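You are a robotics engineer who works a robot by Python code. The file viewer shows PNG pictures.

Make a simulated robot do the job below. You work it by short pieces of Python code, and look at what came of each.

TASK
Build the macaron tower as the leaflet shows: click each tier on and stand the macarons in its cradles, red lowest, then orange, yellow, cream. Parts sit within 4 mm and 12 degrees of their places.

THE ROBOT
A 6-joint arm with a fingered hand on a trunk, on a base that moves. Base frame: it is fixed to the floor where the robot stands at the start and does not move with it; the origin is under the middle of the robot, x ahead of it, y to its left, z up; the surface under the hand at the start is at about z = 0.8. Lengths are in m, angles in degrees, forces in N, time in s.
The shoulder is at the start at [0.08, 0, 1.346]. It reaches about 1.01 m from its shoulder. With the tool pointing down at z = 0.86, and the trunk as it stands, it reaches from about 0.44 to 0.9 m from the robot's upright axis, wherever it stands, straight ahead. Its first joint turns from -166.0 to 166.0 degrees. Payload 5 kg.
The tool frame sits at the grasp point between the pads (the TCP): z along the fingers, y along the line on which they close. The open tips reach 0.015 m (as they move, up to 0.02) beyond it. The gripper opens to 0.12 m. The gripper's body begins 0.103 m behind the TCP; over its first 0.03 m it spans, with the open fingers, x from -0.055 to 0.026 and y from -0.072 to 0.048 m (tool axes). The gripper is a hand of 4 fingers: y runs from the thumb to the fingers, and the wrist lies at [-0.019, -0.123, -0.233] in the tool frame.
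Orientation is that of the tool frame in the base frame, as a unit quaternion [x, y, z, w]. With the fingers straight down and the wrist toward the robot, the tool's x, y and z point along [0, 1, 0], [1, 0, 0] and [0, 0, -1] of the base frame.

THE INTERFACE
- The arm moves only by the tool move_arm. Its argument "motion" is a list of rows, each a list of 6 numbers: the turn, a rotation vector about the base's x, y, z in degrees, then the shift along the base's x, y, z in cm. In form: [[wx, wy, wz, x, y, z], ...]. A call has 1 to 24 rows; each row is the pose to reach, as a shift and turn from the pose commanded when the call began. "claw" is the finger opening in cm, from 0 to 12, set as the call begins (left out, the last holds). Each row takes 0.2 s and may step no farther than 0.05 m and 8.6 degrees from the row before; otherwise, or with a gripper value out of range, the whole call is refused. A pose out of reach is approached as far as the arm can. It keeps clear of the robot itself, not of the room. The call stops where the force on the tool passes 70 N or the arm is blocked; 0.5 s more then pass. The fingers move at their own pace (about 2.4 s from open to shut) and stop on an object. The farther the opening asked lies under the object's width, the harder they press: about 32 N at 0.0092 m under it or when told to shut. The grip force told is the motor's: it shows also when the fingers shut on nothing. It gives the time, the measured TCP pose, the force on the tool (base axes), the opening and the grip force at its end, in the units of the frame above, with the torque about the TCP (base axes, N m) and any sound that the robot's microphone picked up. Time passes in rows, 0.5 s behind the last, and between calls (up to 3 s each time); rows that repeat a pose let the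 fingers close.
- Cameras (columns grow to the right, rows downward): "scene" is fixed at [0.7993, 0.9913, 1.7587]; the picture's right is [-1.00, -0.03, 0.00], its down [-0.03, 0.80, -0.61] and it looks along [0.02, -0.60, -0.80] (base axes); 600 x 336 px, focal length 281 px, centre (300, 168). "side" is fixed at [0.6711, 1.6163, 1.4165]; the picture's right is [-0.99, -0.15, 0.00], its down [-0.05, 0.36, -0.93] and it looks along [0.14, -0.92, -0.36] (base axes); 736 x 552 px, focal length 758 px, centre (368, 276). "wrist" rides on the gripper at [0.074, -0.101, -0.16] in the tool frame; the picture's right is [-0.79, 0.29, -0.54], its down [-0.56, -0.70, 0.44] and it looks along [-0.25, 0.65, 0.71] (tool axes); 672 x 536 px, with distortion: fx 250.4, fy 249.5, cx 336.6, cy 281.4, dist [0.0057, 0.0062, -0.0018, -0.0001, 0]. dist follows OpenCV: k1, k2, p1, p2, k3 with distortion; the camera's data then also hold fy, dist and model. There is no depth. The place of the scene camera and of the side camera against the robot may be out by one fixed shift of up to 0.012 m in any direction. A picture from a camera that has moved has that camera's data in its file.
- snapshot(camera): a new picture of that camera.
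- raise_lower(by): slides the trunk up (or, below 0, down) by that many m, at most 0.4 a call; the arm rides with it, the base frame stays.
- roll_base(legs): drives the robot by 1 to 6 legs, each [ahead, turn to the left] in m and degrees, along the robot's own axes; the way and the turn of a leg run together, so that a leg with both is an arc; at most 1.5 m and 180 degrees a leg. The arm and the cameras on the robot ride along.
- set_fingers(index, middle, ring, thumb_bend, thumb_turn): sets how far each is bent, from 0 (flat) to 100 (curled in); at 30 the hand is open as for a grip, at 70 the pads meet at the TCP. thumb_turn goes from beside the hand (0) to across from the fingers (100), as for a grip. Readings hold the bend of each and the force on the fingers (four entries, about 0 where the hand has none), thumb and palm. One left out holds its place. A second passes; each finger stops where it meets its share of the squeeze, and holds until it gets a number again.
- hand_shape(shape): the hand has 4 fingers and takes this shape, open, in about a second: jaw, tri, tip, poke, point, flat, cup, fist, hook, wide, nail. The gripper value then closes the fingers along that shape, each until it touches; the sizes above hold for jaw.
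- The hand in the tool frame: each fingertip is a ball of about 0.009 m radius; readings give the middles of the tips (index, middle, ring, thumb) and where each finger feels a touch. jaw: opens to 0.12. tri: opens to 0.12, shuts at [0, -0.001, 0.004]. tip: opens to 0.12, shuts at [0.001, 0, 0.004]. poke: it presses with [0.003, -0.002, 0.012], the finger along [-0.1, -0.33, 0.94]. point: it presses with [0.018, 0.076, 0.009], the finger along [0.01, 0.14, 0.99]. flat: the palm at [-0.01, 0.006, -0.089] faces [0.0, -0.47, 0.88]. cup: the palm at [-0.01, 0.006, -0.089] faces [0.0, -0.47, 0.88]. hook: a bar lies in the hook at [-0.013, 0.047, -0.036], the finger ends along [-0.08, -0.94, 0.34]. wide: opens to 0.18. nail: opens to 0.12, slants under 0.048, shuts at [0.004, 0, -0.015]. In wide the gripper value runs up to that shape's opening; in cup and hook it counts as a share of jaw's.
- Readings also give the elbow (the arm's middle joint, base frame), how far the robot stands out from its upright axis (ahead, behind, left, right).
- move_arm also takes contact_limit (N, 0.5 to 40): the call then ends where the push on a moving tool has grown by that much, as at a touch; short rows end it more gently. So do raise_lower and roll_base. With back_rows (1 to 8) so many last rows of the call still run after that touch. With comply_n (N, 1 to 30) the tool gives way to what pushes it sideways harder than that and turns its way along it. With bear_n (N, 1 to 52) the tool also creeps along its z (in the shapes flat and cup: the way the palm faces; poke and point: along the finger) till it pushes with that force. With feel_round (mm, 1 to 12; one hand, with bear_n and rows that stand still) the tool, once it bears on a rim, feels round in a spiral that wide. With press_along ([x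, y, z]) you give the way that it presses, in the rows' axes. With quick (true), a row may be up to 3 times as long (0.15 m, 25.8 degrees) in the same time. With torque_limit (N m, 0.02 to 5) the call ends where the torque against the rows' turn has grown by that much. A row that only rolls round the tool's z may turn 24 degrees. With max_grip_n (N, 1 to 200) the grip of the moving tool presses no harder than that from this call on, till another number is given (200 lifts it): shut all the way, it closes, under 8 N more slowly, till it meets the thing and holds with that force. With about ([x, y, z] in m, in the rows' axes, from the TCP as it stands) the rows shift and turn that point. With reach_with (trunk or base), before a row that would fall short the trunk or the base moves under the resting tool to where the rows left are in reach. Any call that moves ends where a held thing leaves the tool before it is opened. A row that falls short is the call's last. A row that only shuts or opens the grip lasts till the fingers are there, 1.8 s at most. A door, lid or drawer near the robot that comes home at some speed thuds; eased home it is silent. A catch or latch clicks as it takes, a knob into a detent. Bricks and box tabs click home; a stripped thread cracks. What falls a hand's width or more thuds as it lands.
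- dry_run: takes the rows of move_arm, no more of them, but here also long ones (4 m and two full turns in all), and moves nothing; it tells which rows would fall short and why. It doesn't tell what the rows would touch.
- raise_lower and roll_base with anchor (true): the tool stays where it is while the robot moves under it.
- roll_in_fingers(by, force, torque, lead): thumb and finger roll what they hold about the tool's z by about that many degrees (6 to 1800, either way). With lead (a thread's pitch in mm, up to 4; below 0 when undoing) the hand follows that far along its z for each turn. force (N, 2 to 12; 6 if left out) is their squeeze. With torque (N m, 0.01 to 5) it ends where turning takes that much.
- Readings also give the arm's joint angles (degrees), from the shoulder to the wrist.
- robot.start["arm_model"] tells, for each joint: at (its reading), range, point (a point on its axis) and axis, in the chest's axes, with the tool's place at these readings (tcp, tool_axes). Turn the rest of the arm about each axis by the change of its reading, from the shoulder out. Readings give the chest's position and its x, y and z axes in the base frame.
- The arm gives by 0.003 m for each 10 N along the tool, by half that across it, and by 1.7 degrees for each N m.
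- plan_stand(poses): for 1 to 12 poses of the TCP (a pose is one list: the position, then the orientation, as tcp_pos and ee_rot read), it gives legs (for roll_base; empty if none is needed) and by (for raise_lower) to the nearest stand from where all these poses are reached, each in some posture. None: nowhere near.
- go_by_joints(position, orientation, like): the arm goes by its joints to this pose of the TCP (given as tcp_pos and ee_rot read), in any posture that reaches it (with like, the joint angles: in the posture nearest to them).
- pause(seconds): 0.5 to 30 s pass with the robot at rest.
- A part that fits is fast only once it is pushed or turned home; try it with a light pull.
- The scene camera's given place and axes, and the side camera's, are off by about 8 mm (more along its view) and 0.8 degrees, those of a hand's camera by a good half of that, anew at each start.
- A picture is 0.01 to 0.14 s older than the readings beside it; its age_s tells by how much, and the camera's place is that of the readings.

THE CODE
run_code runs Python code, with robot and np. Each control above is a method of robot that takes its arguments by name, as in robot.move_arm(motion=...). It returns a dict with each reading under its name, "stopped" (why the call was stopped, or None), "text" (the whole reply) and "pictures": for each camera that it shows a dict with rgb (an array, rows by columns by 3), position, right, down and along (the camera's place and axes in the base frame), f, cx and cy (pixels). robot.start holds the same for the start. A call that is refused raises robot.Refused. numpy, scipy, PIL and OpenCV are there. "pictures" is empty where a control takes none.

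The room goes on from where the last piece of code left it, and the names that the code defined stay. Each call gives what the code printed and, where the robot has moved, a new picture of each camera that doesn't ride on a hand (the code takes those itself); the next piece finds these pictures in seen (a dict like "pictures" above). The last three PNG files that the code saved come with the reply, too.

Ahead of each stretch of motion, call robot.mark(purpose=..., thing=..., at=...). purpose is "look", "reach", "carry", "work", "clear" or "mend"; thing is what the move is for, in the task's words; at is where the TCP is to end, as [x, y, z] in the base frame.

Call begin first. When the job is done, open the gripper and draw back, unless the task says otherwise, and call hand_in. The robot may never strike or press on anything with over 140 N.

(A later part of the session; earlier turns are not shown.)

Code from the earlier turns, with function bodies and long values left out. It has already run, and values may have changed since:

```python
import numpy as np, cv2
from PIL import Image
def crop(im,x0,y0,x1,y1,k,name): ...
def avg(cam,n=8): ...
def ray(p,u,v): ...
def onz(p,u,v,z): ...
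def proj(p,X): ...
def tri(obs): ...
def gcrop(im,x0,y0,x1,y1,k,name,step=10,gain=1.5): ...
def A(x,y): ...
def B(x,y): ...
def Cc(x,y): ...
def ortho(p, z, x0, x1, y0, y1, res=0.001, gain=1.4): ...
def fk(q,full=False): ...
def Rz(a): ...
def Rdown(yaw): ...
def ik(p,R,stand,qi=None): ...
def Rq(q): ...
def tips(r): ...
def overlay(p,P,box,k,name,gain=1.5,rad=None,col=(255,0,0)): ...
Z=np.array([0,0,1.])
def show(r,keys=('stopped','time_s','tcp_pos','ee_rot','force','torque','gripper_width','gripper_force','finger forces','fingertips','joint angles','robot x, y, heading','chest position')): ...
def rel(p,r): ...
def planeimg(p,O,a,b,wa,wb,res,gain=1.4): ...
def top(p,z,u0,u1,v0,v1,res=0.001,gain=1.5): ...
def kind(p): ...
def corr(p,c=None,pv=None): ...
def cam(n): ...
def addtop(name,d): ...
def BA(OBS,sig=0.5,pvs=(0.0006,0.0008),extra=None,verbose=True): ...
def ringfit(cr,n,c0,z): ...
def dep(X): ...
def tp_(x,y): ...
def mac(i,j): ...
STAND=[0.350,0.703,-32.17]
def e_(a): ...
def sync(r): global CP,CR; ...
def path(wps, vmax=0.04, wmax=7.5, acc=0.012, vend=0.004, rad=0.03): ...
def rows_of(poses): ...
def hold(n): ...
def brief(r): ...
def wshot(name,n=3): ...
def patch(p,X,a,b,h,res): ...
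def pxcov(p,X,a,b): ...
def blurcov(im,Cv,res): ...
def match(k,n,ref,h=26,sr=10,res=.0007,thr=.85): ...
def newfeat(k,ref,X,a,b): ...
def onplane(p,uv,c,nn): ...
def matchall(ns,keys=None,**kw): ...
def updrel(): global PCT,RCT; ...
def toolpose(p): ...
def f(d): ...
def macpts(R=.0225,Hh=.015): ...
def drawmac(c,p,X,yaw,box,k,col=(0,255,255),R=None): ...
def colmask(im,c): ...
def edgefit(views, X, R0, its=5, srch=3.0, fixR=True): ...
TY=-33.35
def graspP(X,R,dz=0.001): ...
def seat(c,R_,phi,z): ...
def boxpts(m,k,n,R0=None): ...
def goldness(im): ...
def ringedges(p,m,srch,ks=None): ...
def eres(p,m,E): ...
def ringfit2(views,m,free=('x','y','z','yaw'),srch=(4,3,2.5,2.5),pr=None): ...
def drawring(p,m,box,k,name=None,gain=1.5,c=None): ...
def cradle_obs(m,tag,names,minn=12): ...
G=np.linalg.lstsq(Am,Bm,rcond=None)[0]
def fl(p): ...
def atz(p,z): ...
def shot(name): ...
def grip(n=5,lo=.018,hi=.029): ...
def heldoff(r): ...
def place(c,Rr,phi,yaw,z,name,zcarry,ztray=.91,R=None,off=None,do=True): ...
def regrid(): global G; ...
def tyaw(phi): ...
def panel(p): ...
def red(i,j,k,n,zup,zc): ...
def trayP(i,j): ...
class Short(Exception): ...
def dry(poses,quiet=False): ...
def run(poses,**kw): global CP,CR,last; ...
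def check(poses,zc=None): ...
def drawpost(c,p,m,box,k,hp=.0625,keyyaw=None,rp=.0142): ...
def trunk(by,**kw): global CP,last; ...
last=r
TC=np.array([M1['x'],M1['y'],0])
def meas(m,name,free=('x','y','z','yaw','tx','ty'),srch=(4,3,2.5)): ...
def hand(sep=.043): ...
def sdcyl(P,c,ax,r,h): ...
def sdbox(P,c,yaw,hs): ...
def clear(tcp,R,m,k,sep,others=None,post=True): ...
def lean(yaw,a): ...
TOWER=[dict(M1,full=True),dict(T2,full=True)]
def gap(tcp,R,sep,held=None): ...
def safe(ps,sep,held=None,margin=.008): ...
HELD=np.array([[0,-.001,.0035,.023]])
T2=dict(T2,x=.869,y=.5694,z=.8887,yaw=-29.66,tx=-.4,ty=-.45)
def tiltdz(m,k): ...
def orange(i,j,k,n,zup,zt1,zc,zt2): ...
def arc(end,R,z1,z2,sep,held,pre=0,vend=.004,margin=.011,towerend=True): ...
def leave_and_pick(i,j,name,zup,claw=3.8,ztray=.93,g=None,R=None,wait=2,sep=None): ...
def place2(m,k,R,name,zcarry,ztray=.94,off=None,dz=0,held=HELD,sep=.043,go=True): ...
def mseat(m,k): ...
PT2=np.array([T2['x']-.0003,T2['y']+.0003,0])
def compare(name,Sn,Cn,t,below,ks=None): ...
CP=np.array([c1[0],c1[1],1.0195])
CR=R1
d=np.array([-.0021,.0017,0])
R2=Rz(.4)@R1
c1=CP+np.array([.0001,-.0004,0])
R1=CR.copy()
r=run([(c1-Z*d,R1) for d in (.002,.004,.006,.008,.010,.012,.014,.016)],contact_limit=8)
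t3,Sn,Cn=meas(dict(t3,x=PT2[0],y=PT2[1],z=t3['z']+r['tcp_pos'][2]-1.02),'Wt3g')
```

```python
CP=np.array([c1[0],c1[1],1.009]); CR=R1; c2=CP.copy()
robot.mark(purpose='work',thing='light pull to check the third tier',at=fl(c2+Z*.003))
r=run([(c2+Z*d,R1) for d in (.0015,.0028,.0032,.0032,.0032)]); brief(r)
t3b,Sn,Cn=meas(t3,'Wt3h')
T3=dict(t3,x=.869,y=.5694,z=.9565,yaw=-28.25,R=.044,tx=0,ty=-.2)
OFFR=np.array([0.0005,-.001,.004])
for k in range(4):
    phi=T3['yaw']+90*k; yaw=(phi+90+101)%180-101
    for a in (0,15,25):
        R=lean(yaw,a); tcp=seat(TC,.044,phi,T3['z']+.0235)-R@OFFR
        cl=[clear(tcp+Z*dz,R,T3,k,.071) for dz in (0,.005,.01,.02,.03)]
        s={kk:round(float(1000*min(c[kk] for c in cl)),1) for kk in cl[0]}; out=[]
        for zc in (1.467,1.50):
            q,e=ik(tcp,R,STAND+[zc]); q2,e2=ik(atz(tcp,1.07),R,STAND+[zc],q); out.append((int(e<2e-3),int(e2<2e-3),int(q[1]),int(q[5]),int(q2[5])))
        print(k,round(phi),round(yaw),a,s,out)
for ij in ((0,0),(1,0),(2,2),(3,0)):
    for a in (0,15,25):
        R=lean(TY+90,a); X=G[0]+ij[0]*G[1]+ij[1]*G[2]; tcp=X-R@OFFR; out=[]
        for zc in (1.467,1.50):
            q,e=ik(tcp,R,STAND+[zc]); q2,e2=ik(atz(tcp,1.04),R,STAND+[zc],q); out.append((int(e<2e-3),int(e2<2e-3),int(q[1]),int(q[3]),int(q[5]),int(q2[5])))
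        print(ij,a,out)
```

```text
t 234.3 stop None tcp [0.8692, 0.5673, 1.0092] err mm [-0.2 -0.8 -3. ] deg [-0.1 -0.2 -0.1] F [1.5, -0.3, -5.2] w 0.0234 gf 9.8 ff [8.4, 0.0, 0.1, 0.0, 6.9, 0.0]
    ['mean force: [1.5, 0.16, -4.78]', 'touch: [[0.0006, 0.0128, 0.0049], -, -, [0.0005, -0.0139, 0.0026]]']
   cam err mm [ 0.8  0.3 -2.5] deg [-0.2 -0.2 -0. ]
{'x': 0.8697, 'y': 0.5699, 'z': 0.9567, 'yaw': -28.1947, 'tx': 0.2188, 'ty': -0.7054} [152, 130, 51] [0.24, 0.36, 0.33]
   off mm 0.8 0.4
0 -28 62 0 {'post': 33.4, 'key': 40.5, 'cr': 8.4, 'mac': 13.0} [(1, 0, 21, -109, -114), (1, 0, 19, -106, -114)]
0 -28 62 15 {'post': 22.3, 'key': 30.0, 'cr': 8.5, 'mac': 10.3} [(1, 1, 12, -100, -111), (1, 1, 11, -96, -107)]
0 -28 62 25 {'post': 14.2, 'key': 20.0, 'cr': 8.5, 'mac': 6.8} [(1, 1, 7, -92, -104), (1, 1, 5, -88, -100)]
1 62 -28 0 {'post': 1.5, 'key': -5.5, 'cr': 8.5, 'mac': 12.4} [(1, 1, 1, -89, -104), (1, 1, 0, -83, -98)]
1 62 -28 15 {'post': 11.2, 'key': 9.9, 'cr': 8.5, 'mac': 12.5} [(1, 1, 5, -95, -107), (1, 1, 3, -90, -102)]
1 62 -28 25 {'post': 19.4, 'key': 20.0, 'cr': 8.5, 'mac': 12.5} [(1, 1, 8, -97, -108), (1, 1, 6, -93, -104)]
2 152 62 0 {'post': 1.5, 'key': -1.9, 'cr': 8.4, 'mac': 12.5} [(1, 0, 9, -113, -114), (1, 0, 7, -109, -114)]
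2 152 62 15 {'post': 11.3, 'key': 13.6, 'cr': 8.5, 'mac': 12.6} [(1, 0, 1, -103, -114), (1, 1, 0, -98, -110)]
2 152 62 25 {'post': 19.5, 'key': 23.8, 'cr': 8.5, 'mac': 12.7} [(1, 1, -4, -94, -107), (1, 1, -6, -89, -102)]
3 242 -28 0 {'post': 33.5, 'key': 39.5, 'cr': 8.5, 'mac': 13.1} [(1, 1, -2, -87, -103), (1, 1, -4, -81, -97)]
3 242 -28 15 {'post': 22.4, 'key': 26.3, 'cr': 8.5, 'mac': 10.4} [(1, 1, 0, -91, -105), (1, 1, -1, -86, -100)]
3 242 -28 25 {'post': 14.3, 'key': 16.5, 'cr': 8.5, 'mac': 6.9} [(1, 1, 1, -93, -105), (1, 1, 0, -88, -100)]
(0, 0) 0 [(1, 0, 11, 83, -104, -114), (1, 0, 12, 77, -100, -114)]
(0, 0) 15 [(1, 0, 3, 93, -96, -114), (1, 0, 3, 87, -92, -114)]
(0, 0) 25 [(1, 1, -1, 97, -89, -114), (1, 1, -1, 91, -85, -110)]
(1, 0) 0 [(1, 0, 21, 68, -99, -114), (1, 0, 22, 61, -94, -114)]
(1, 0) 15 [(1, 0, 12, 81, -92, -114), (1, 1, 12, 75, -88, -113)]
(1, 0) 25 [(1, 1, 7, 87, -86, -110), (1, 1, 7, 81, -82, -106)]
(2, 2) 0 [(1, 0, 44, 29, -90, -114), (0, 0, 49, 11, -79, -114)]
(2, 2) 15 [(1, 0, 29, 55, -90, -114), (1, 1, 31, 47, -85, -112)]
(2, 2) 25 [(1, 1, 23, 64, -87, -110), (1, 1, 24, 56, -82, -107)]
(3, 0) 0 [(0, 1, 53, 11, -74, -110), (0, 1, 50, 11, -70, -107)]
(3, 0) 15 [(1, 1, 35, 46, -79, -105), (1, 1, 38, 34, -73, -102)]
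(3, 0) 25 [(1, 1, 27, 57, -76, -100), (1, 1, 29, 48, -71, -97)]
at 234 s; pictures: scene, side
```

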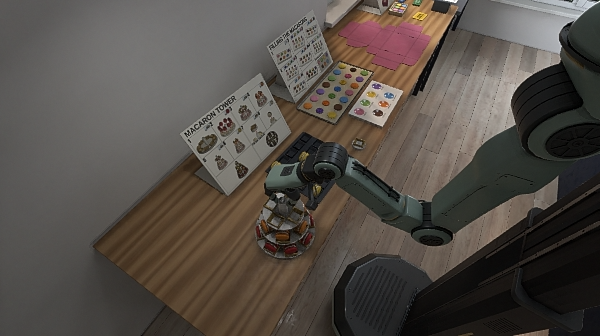

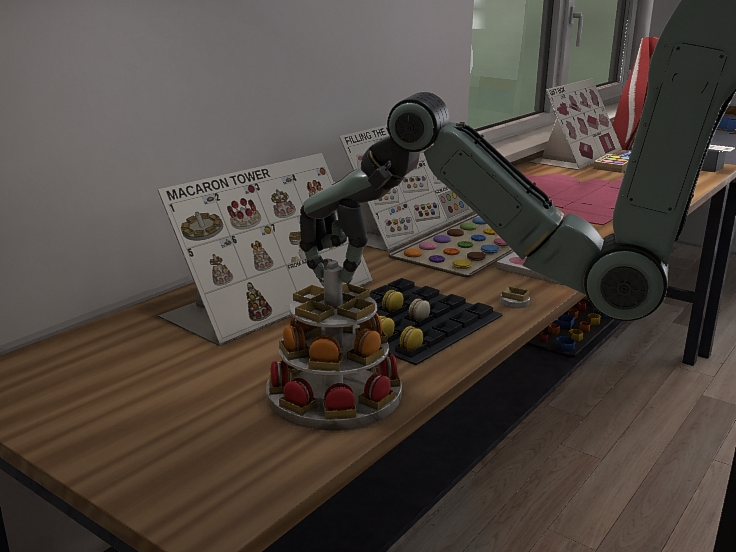

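```python
TOWER.append(T3)
def rimP(i,j,R):
    X=G[0]+i*G[1]+j*G[2]; return atz(X,.8322)-R@np.array([.0005,-.0015,.004])
RY=lean(TY+90,25)
robot.mark(purpose='clear',thing='third tier',at=fl(atz(CP,1.07)))
leave_and_pick(3,0,'yellow macaron 1',1.07,claw=5.7,ztray=.96,g=rimP(3,0,RY),R=RY)
print(last['fingertips'])
p=shot('Wy1'); box=np.array((250,250,420,430)); c=gcrop(p['rgb'],*box,6,None,step=20); X=G[0]+3*G[1]; drawmac(c,cam('Wy1'),X,TY,box,6); Image.fromarray(c).save('a.png')
Sn=corr(avg('side',4)); Cn=corr(avg('scene',4)); gcrop(Sn['rgb'],280,230,420,350,8,'b.png',gain=2); gcrop(Cn['rgb'],245,130,325,200,12,'c.png',gain=2)
tP,tR=toolpose(p); print(tR.T@(X-tP))
```

```text
arc 1.07 0.96 21
t 240.1 stop None tcp [0.9254, 0.3037, 0.8354] err mm [ 1.  -0.6 -0.6] deg [ 0.1 -0.  -0.1] F [-0.4, 0.2, -0.4] w 0.057 gf 0.0 ff [0.1, 0.1, 0.0, 0.0, 0.1, 0.1]
[[-0.0001, 0.0375, 0.0052], [-0.0104, -0.0043, -0.0563], [-0.0315, -0.008, -0.0653], [-0.0001, -0.0384, 0.0044]]
   cam err mm [ 2.7  1.5 -0.9] deg [ 0.1 -0.1  0. ]
[ 0.00170743 -0.00425319  0.00314284]
at 240 s; pictures: scene, side, a.png, b.png, c.png
```

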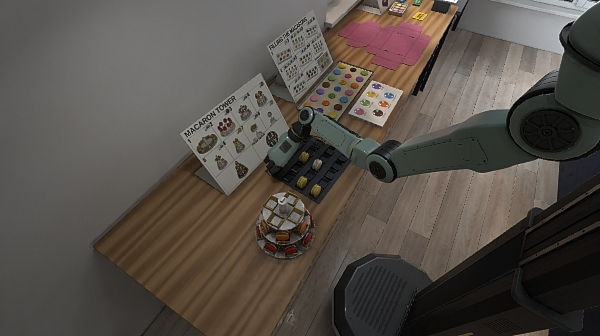

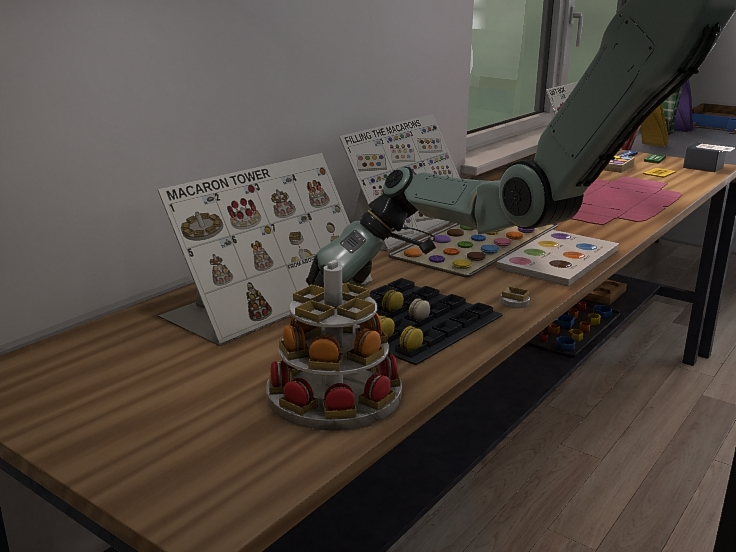

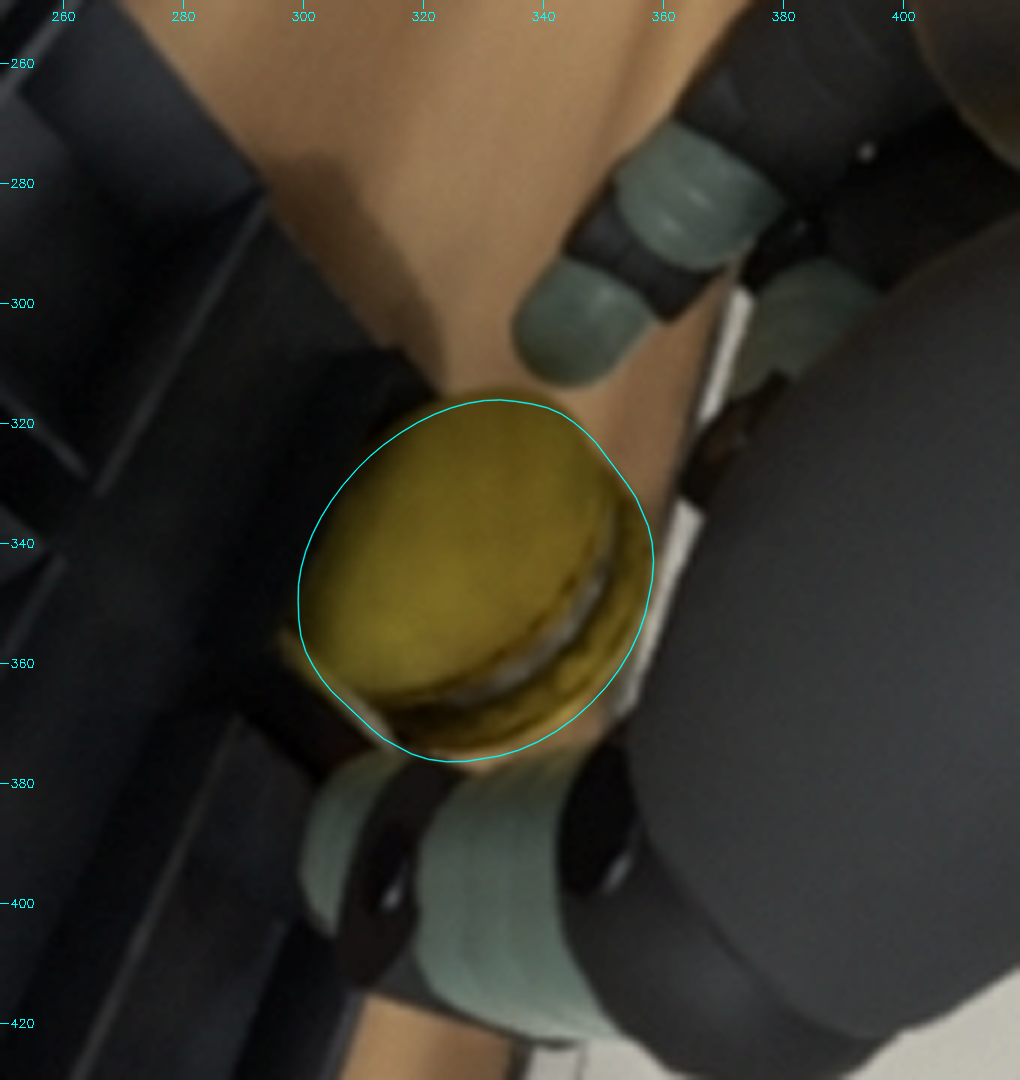

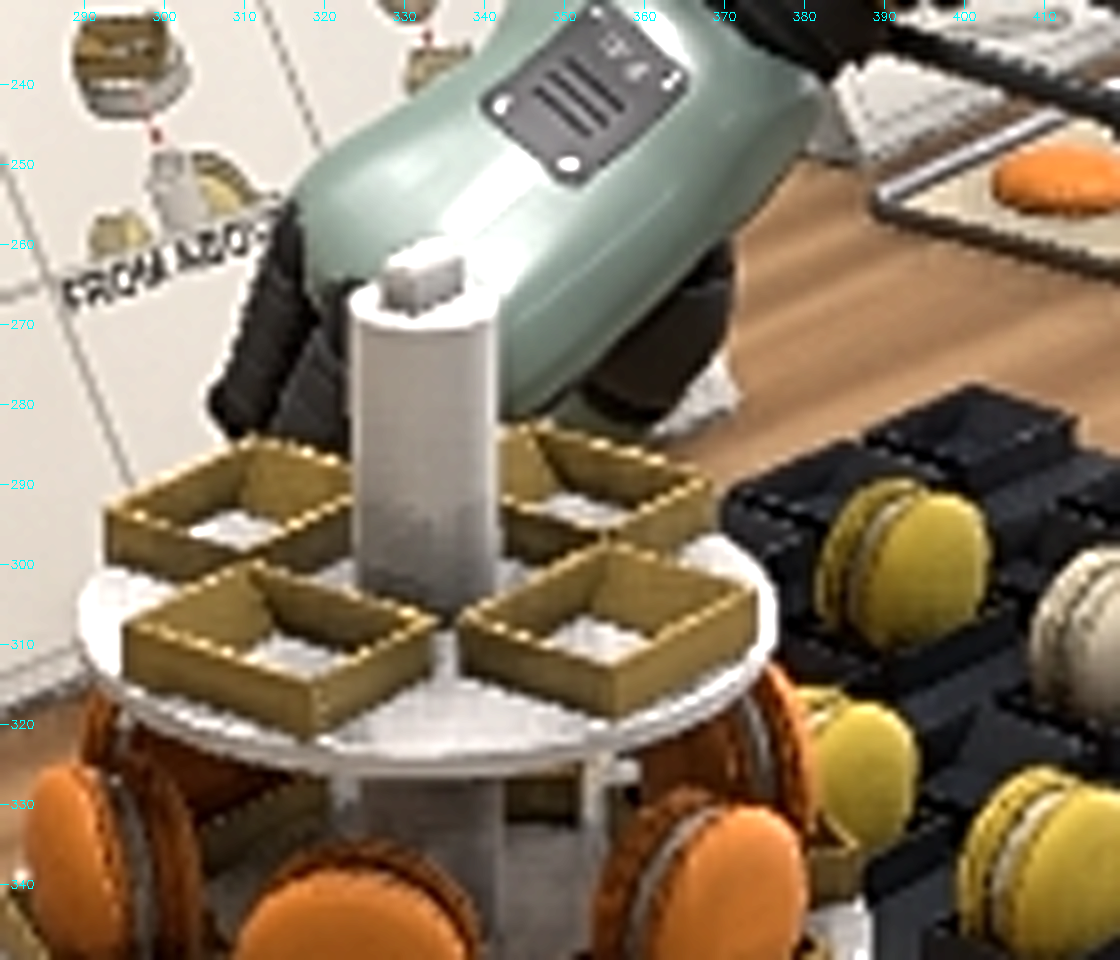

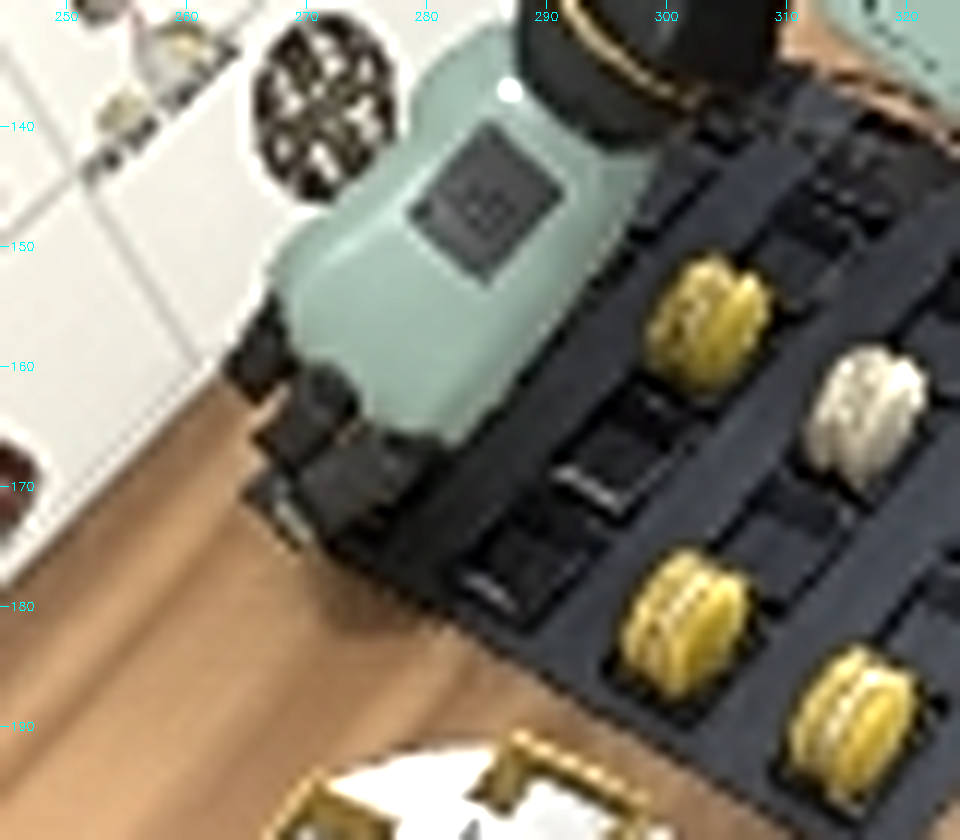

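```python
r=grip(5,.032,.045); print(r['fingertips'])
p=shot('Wy1g'); box=np.array((250,250,420,430)); c=gcrop(p['rgb'],*box,6,None,step=20,gain=2.2); drawmac(c,cam('Wy1g'),X,TY,box,6); Image.fromarray(c).save('a.png')
```

```text
t 241.8 stop None tcp [0.9253, 0.3035, 0.8354] err mm [ 0.9 -0.8 -0.6] deg [ 0.1 -0.  -0.1] F [-0.4, 0.1, -0.1] w 0.0383 gf 4.9 ff [5.3, 0.0, 0.1, 0.1, 5.3, 0.0]
    ['mean force: [0.11, 0.0, 0.07]', 'touch: [[0.0012, 0.0199, 0.005], -, -, [0.0016, -0.0234, 0.0033]]']
[[0.0008, 0.0276, 0.0054], [-0.0109, -0.0042, -0.0648], [-0.032, -0.0081, -0.0726], [-0.0003, -0.0306, 0.0031]]
   cam err mm [ 2.6  1.2 -0.9] deg [ 0.1 -0.1 -0. ]
at 242 s; pictures: scene, side, a.png
```

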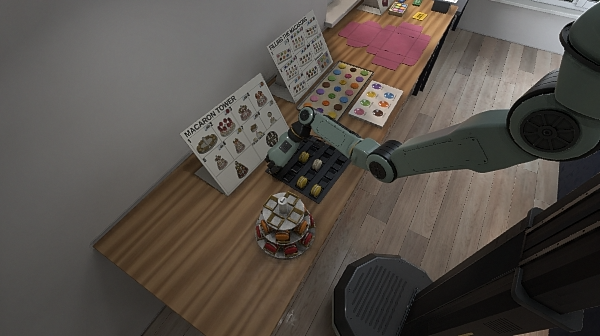

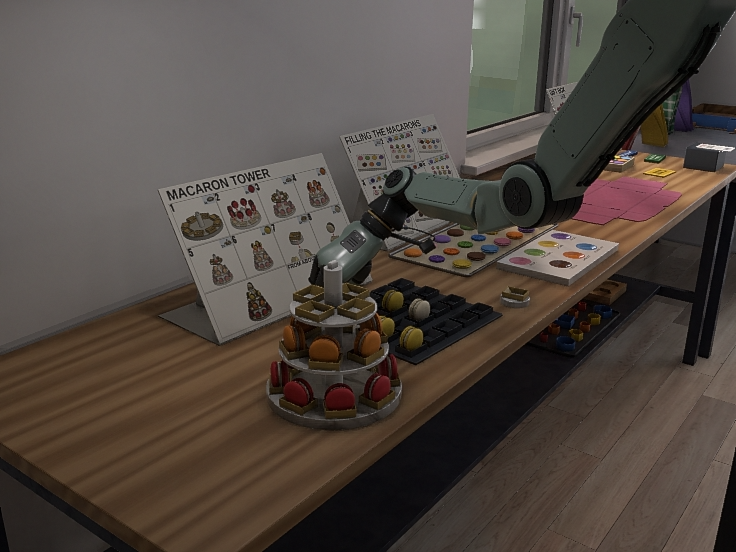

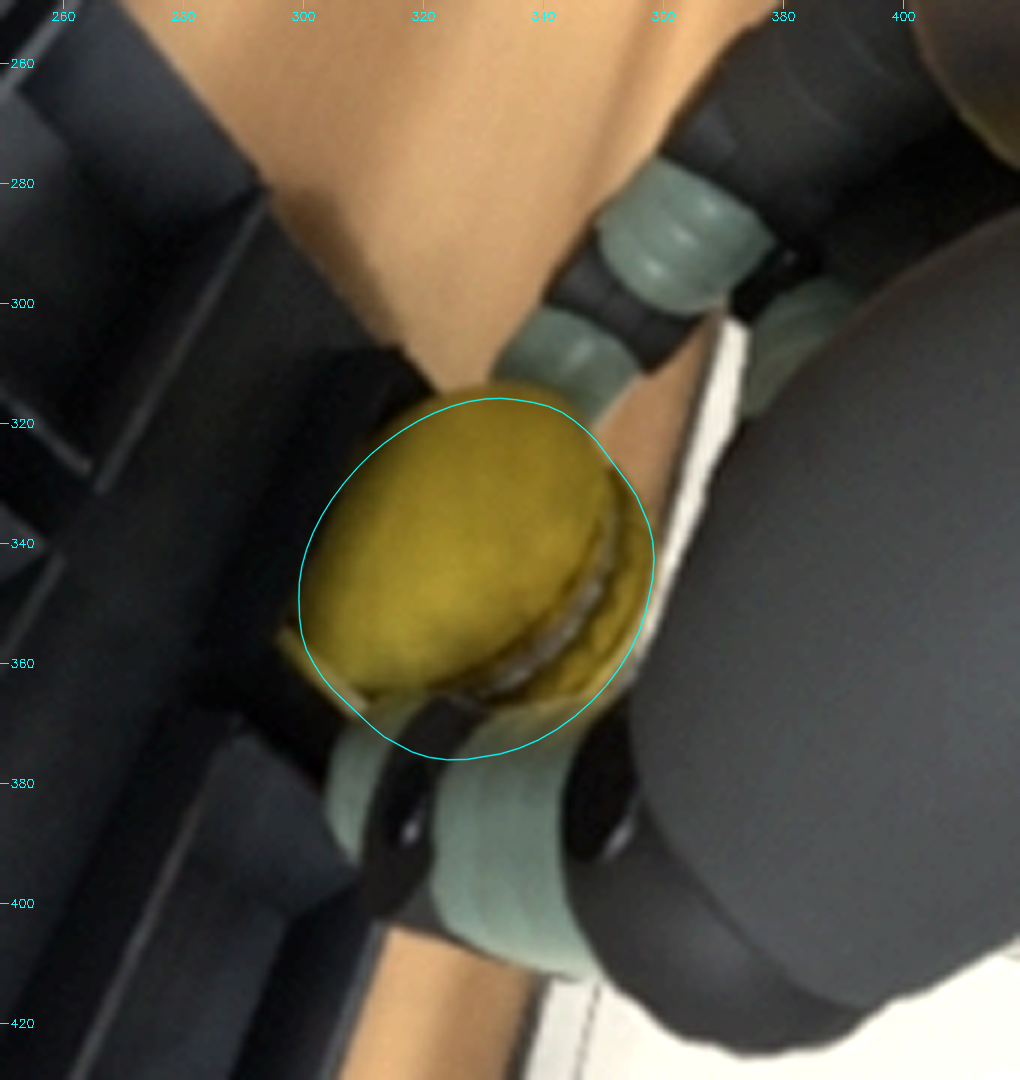

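```python
CP=CP+np.array([.0008,0,-.0003])
def rimoff(r):
    f=np.array(r['fingertips']); return np.array([.0008,(f[0,1]+f[3,1])/2,.004])
def yseat(k,R,off): return seat(np.array([T3['x'],T3['y'],0]),T3['R'],T3['yaw']+90*k,T3['z']+.0233)-R@off
R=lean(T3['yaw']+90,25); off=rimoff(last); sp=yseat(0,R,off)
ps=arc(sp+Z*.016,R,1.02,1.055,.058,HELD)
assert check(ps+[(sp,R)])
robot.mark(purpose='carry',thing='yellow macaron 1 to its cradle on the third tier',at=fl(sp))
r=run(ps); brief(r)
p=shot('Wy1h'); tP,tR=toolpose(p)
box=np.array((250,250,420,430)); c=gcrop(p['rgb'],*box,6,None,step=20,gain=1.8); drawmac(c,cam('Wy1h'),tP+tR@off,T3['yaw'],box,6); drawring(cam('Wy1h'),T3,box,6,c=c); Image.fromarray(c).save('a.png')
Sn=corr(avg('side',4)); box=np.array((270,220,390,330)); c=gcrop(Sn['rgb'],*box,9,None,gain=2); drawmac(c,Sn,mseat(T3,0)+Z*.016,T3['yaw'],box,9); Image.fromarray(c).save('b.png')
```

```text
arc 1.02 1.055 16
t 245.5 stop None tcp [0.9063, 0.5501, 0.9975] err mm [-1.3 -0.3 -2.3] deg [ 0.2  0.3 -0.3] F [0.1, -0.1, -0.3] w 0.0383 gf 5.0 ff [5.1, 0.1, 0.1, 0.0, 5.0, 0.0]
    ['touch: [[0.0013, 0.0205, 0.005], -, -, [0.0017, -0.0232, 0.0035]]']
   cam err mm [-0.3  1.6 -2.1] deg [ 0.2  0.2 -0.2]
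at 246 s; pictures: scene, side, a.png, b.png
```

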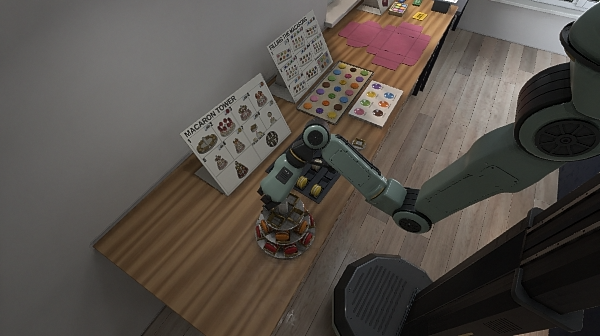

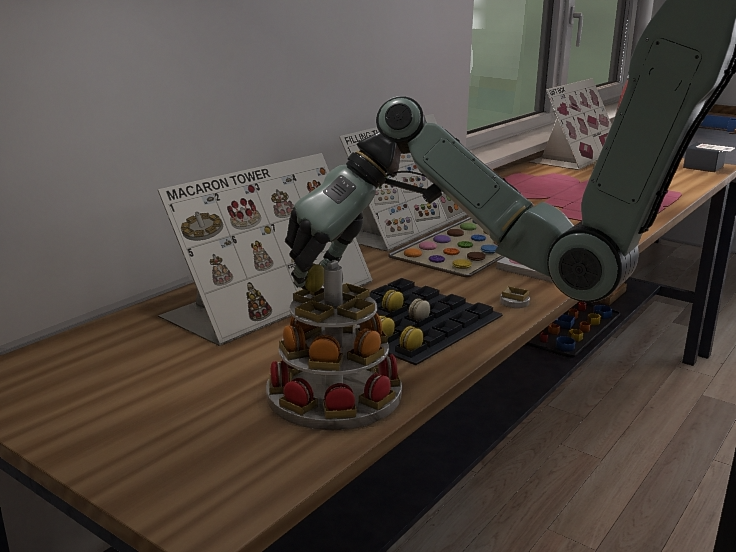

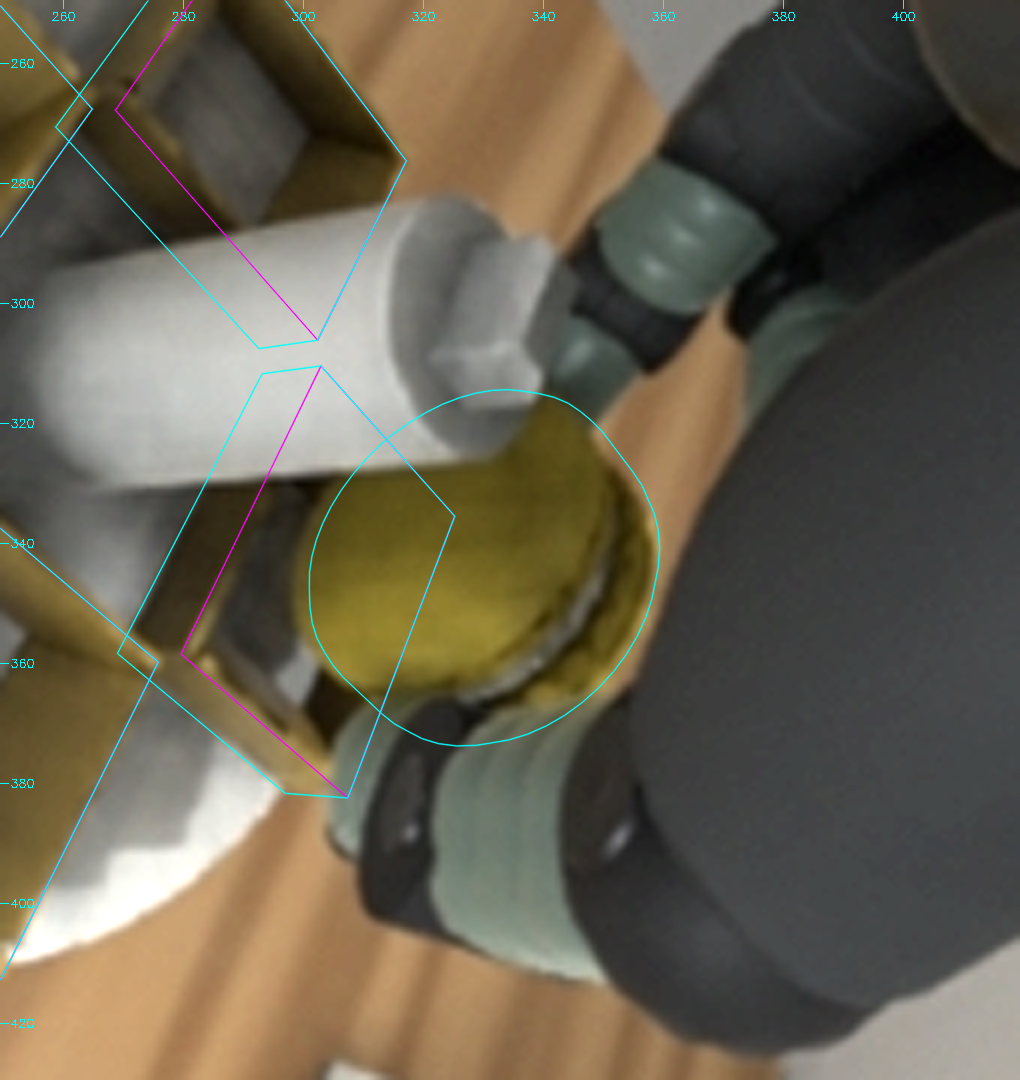

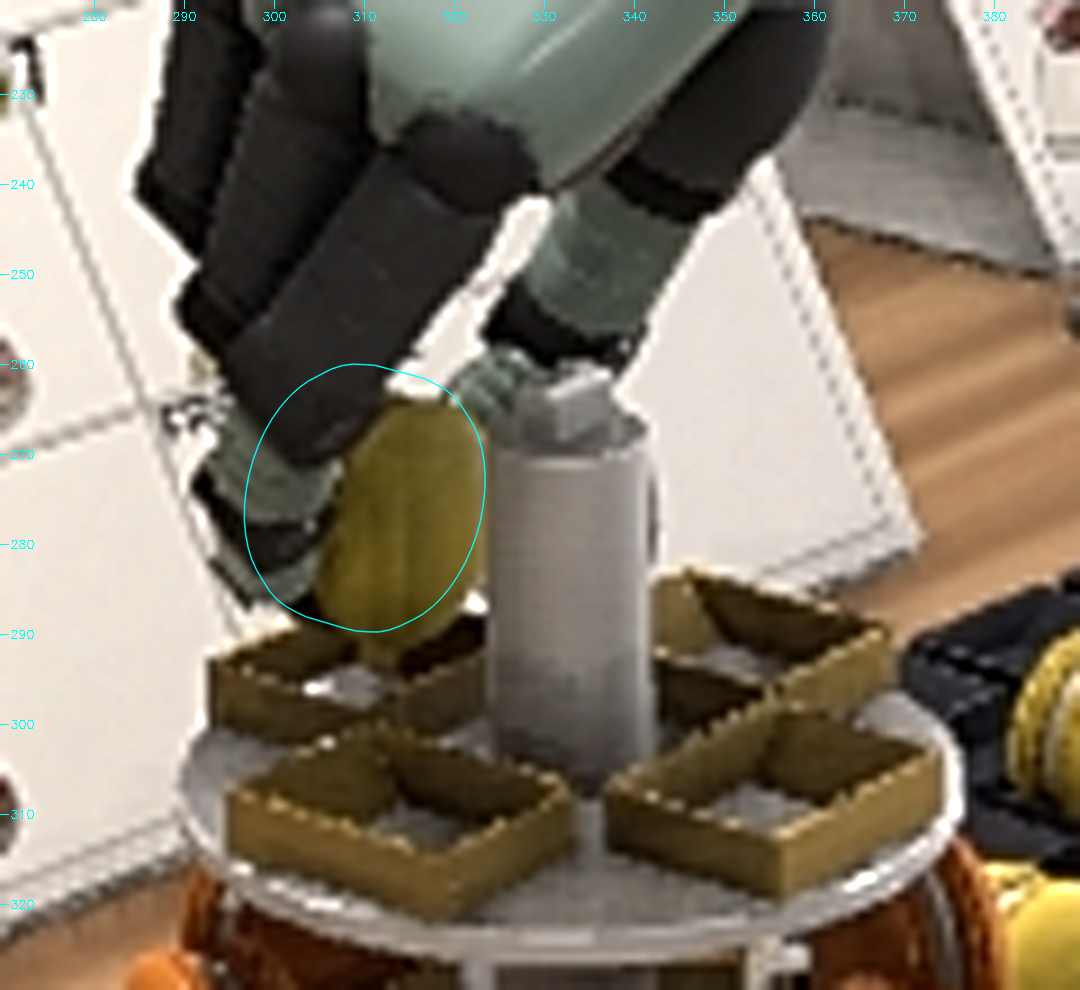

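```python
s2=sp+.0011*e_(T3['yaw'])
r=run([(s2+Z*z,R) for z in (.012,.008,.005,.002,0,-.002)],contact_limit=2.5); brief(r)
p=shot('Wy1p'); tP,tR=toolpose(p)
if r['stopped']: CP=atz(s2,(tP[2]+r['tcp_pos'][2])/2+.001); CR=R
print(CP,sp)
box=np.array((250,250,420,430)); c=gcrop(p['rgb'],*box,6,None,step=20,gain=1.8); drawmac(c,cam('Wy1p'),mseat(T3,0),T3['yaw'],box,6); Image.fromarray(c).save('a.png')
Sn=corr(avg('side',4)); box=np.array((270,220,390,330)); c=gcrop(Sn['rgb'],*box,9,None,gain=2); drawmac(c,Sn,mseat(T3,0),T3['yaw'],box,9); Image.fromarray(c).save('b.png')
```

```text
t 247.6 stop stopped in row 6: the force on the tool changed by as much as was asked; the commanded pose now lies on the row's line, as far along as the tool got tcp [0.9089, 0.5493, 0.9811] err mm [0. 0. 0.] deg [0. 0. 0.] F [0.4, -0.6, 1.7] w 0.0383 gf 4.9 ff [4.7, 0.0, 0.0, 0.1, 4.8, 0.0]
    ['touch: [[-0.0007, 0.0199, 0.0052], -, -, [0.0003, -0.0226, 0.0042]]', "stopped in row 6: the force on the tool changed by as much as was asked; the commanded pose now lies on the row's line, as far along as the tool got"]
   cam err mm [-0.6  1.6  0.5] deg [0.1 0.1 0. ]
[0.90858772 0.54983157 0.98235458] [0.90761874 0.55035223 0.98376333]
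at 248 s; pictures: scene, side, a.png, b.png
```

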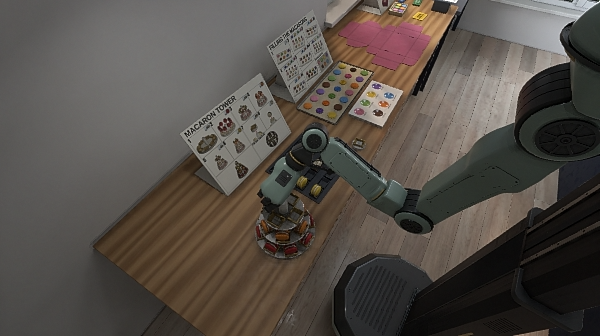

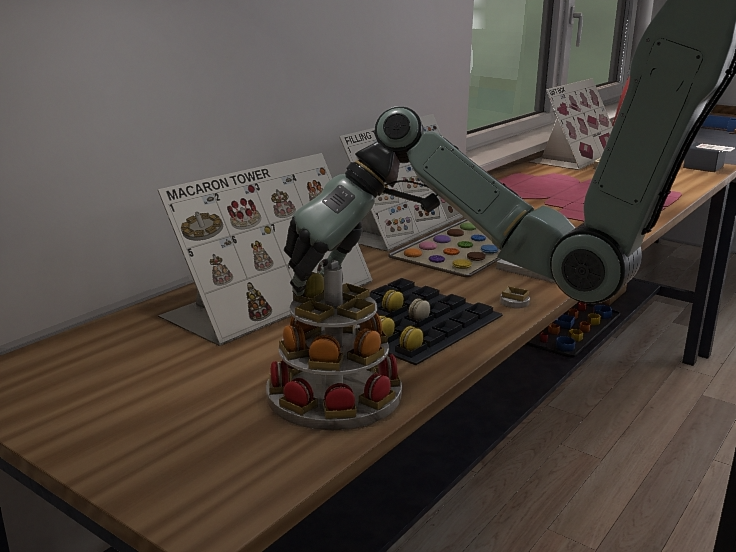

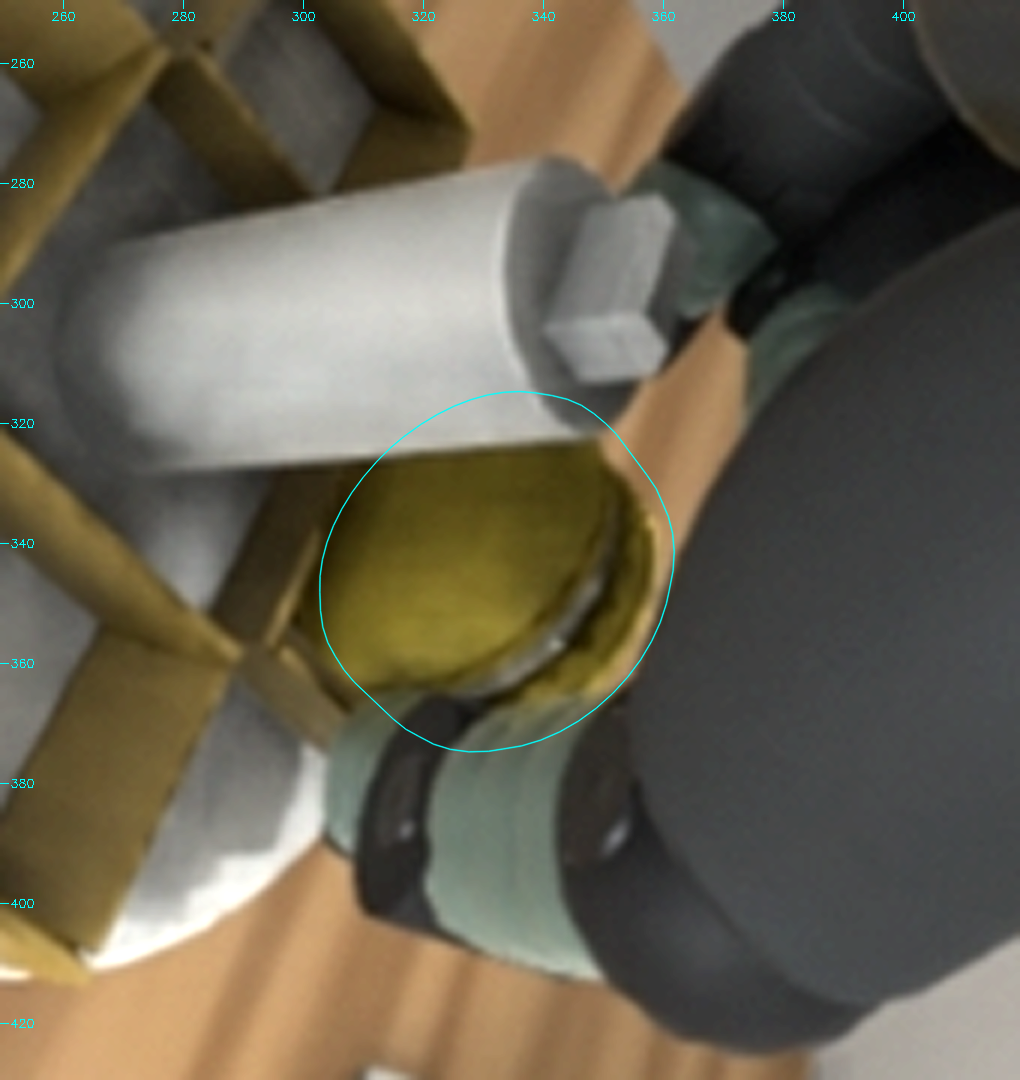

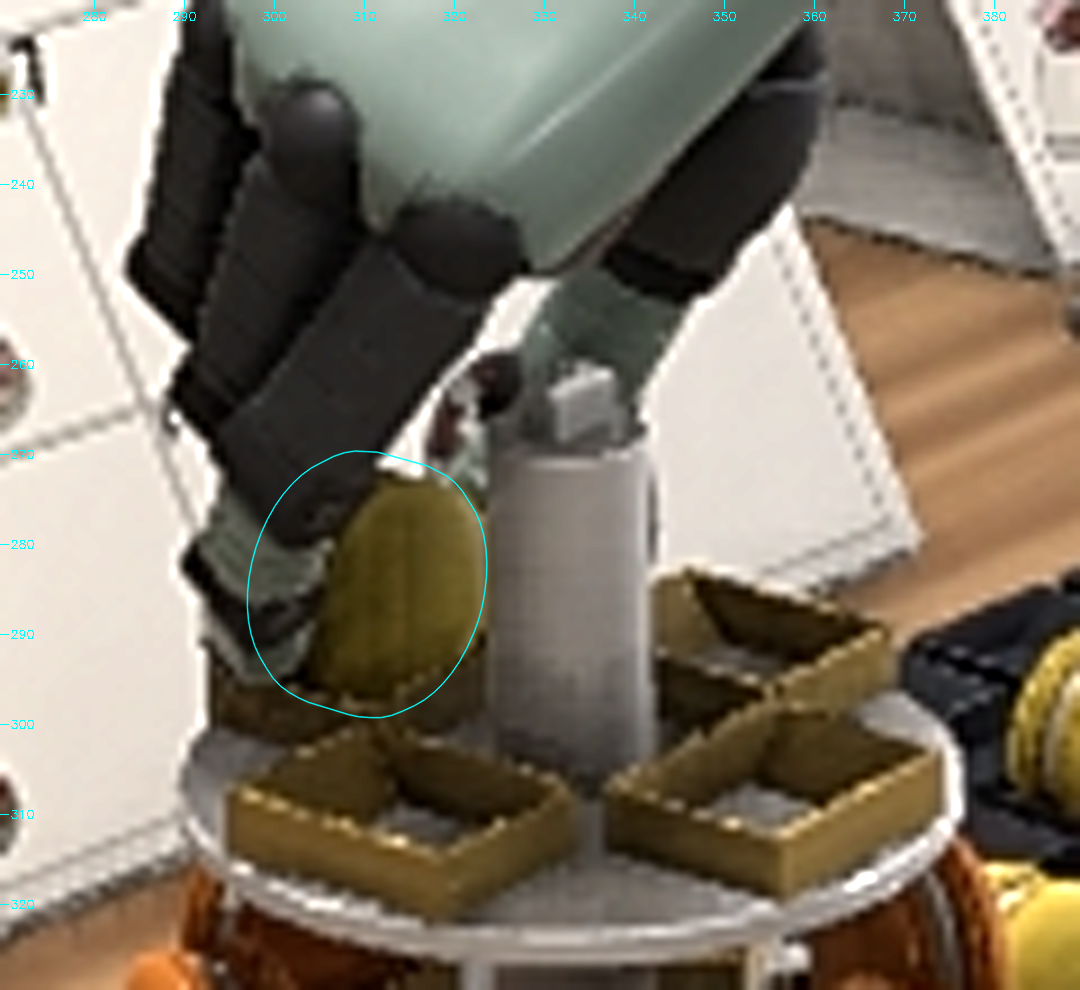

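```python
def rimoff(r):
    f=np.array(r['fingertips']); return np.array([.0015,(f[0,1]+f[3,1])/2,.004])
def yellow(i,j,k,a,n,zup):
    Rg=lean(TY+90,a)
    leave_and_pick(i,j,'yellow macaron %d'%n,zup,claw=5.6,ztray=.97,g=rimP(i,j,Rg),R=Rg)
    r=grip(5,.032,.045); A_=panel(shot('Wyg%d'%n))
    R=lean((T3['yaw']+90*k+90+101)%180-101,a); off=rimoff(last); sp=yseat(k,R,off)-Z*.0008
    ps=arc(sp,R,1.0,1.05,.058,HELD,vend=.002); ps=ps+[ps[-1]]
    if not check(ps): raise Exception('plan')
    robot.mark(purpose='carry',thing='yellow macaron %d to its cradle on the third tier'%n,at=fl(sp))
    r=run(ps); brief(r)
    p=shot('Wyp%d'%n); B_=panel(p); drawmac(B_,cam('Wyp%d'%n),mseat(T3,k)-Z*.001,T3['yaw']+90*k,np.array([260,260]),4)
    Image.fromarray(np.hstack([A_,B_])).save('a.png')
    Sn=corr(avg('side',4)); box=np.array((270,220,400,330)); c=gcrop(Sn['rgb'],*box,9,None,gain=2)
    for kk in range(4): drawmac(c,Sn,mseat(T3,kk)-Z*.001,T3['yaw']+90*kk,box,9)
    Image.fromarray(c).save('b.png')
CP=CP-Z*.0008
yellow(2,2,3,20,2,1.05)
```

```text
arc 1.05 0.97 19
t 252.8 stop None tcp [0.8089, 0.2507, 0.8358] err mm [-1.1  0.3 -0.3] deg [ 0.2 -0.2  0.3] F [1.1, -0.1, -0.7] w 0.0553 gf 0.1 ff [0.0, 0.0, 0.0, 0.0, 0.0, 0.0]
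t 254.5 stop None tcp [0.8089, 0.2506, 0.8356] err mm [-1.1  0.2 -0.5] deg [ 0.2 -0.2  0.3] F [0.5, 0.5, 0.6] w 0.038 gf 5.4 ff [4.6, 0.0, 0.0, 0.0, 4.6, 0.0]
    ['mean force: [-0.13, -0.03, 0.32]', 'touch: [[0.0003, 0.0211, 0.0049], -, -, [0.0001, -0.0227, 0.0049]]']
   cam err mm [0.  1.9 0.2] deg [ 0.1 -0.2  0.1]
   arc 1.005 1.055 22
t 259.3 stop None tcp [0.8469, 0.5304, 0.9842] err mm [-1.9  0.1  0.9] deg [ 0.1 -0.1  0.1] F [0.6, 0.3, 0.5] w 0.0375 gf 4.8 ff [4.7, 0.0, 0.0, 0.0, 4.8, 0.0]
    ['touch: [[-0.0005, 0.0209, 0.0051], -, -, [-0.0001, -0.0222, 0.0036]]']
   cam err mm [-0.9  1.6  0.8] deg [0.1 0.  0.1]
at 259 s; pictures: scene, side, a.png, b.png
```

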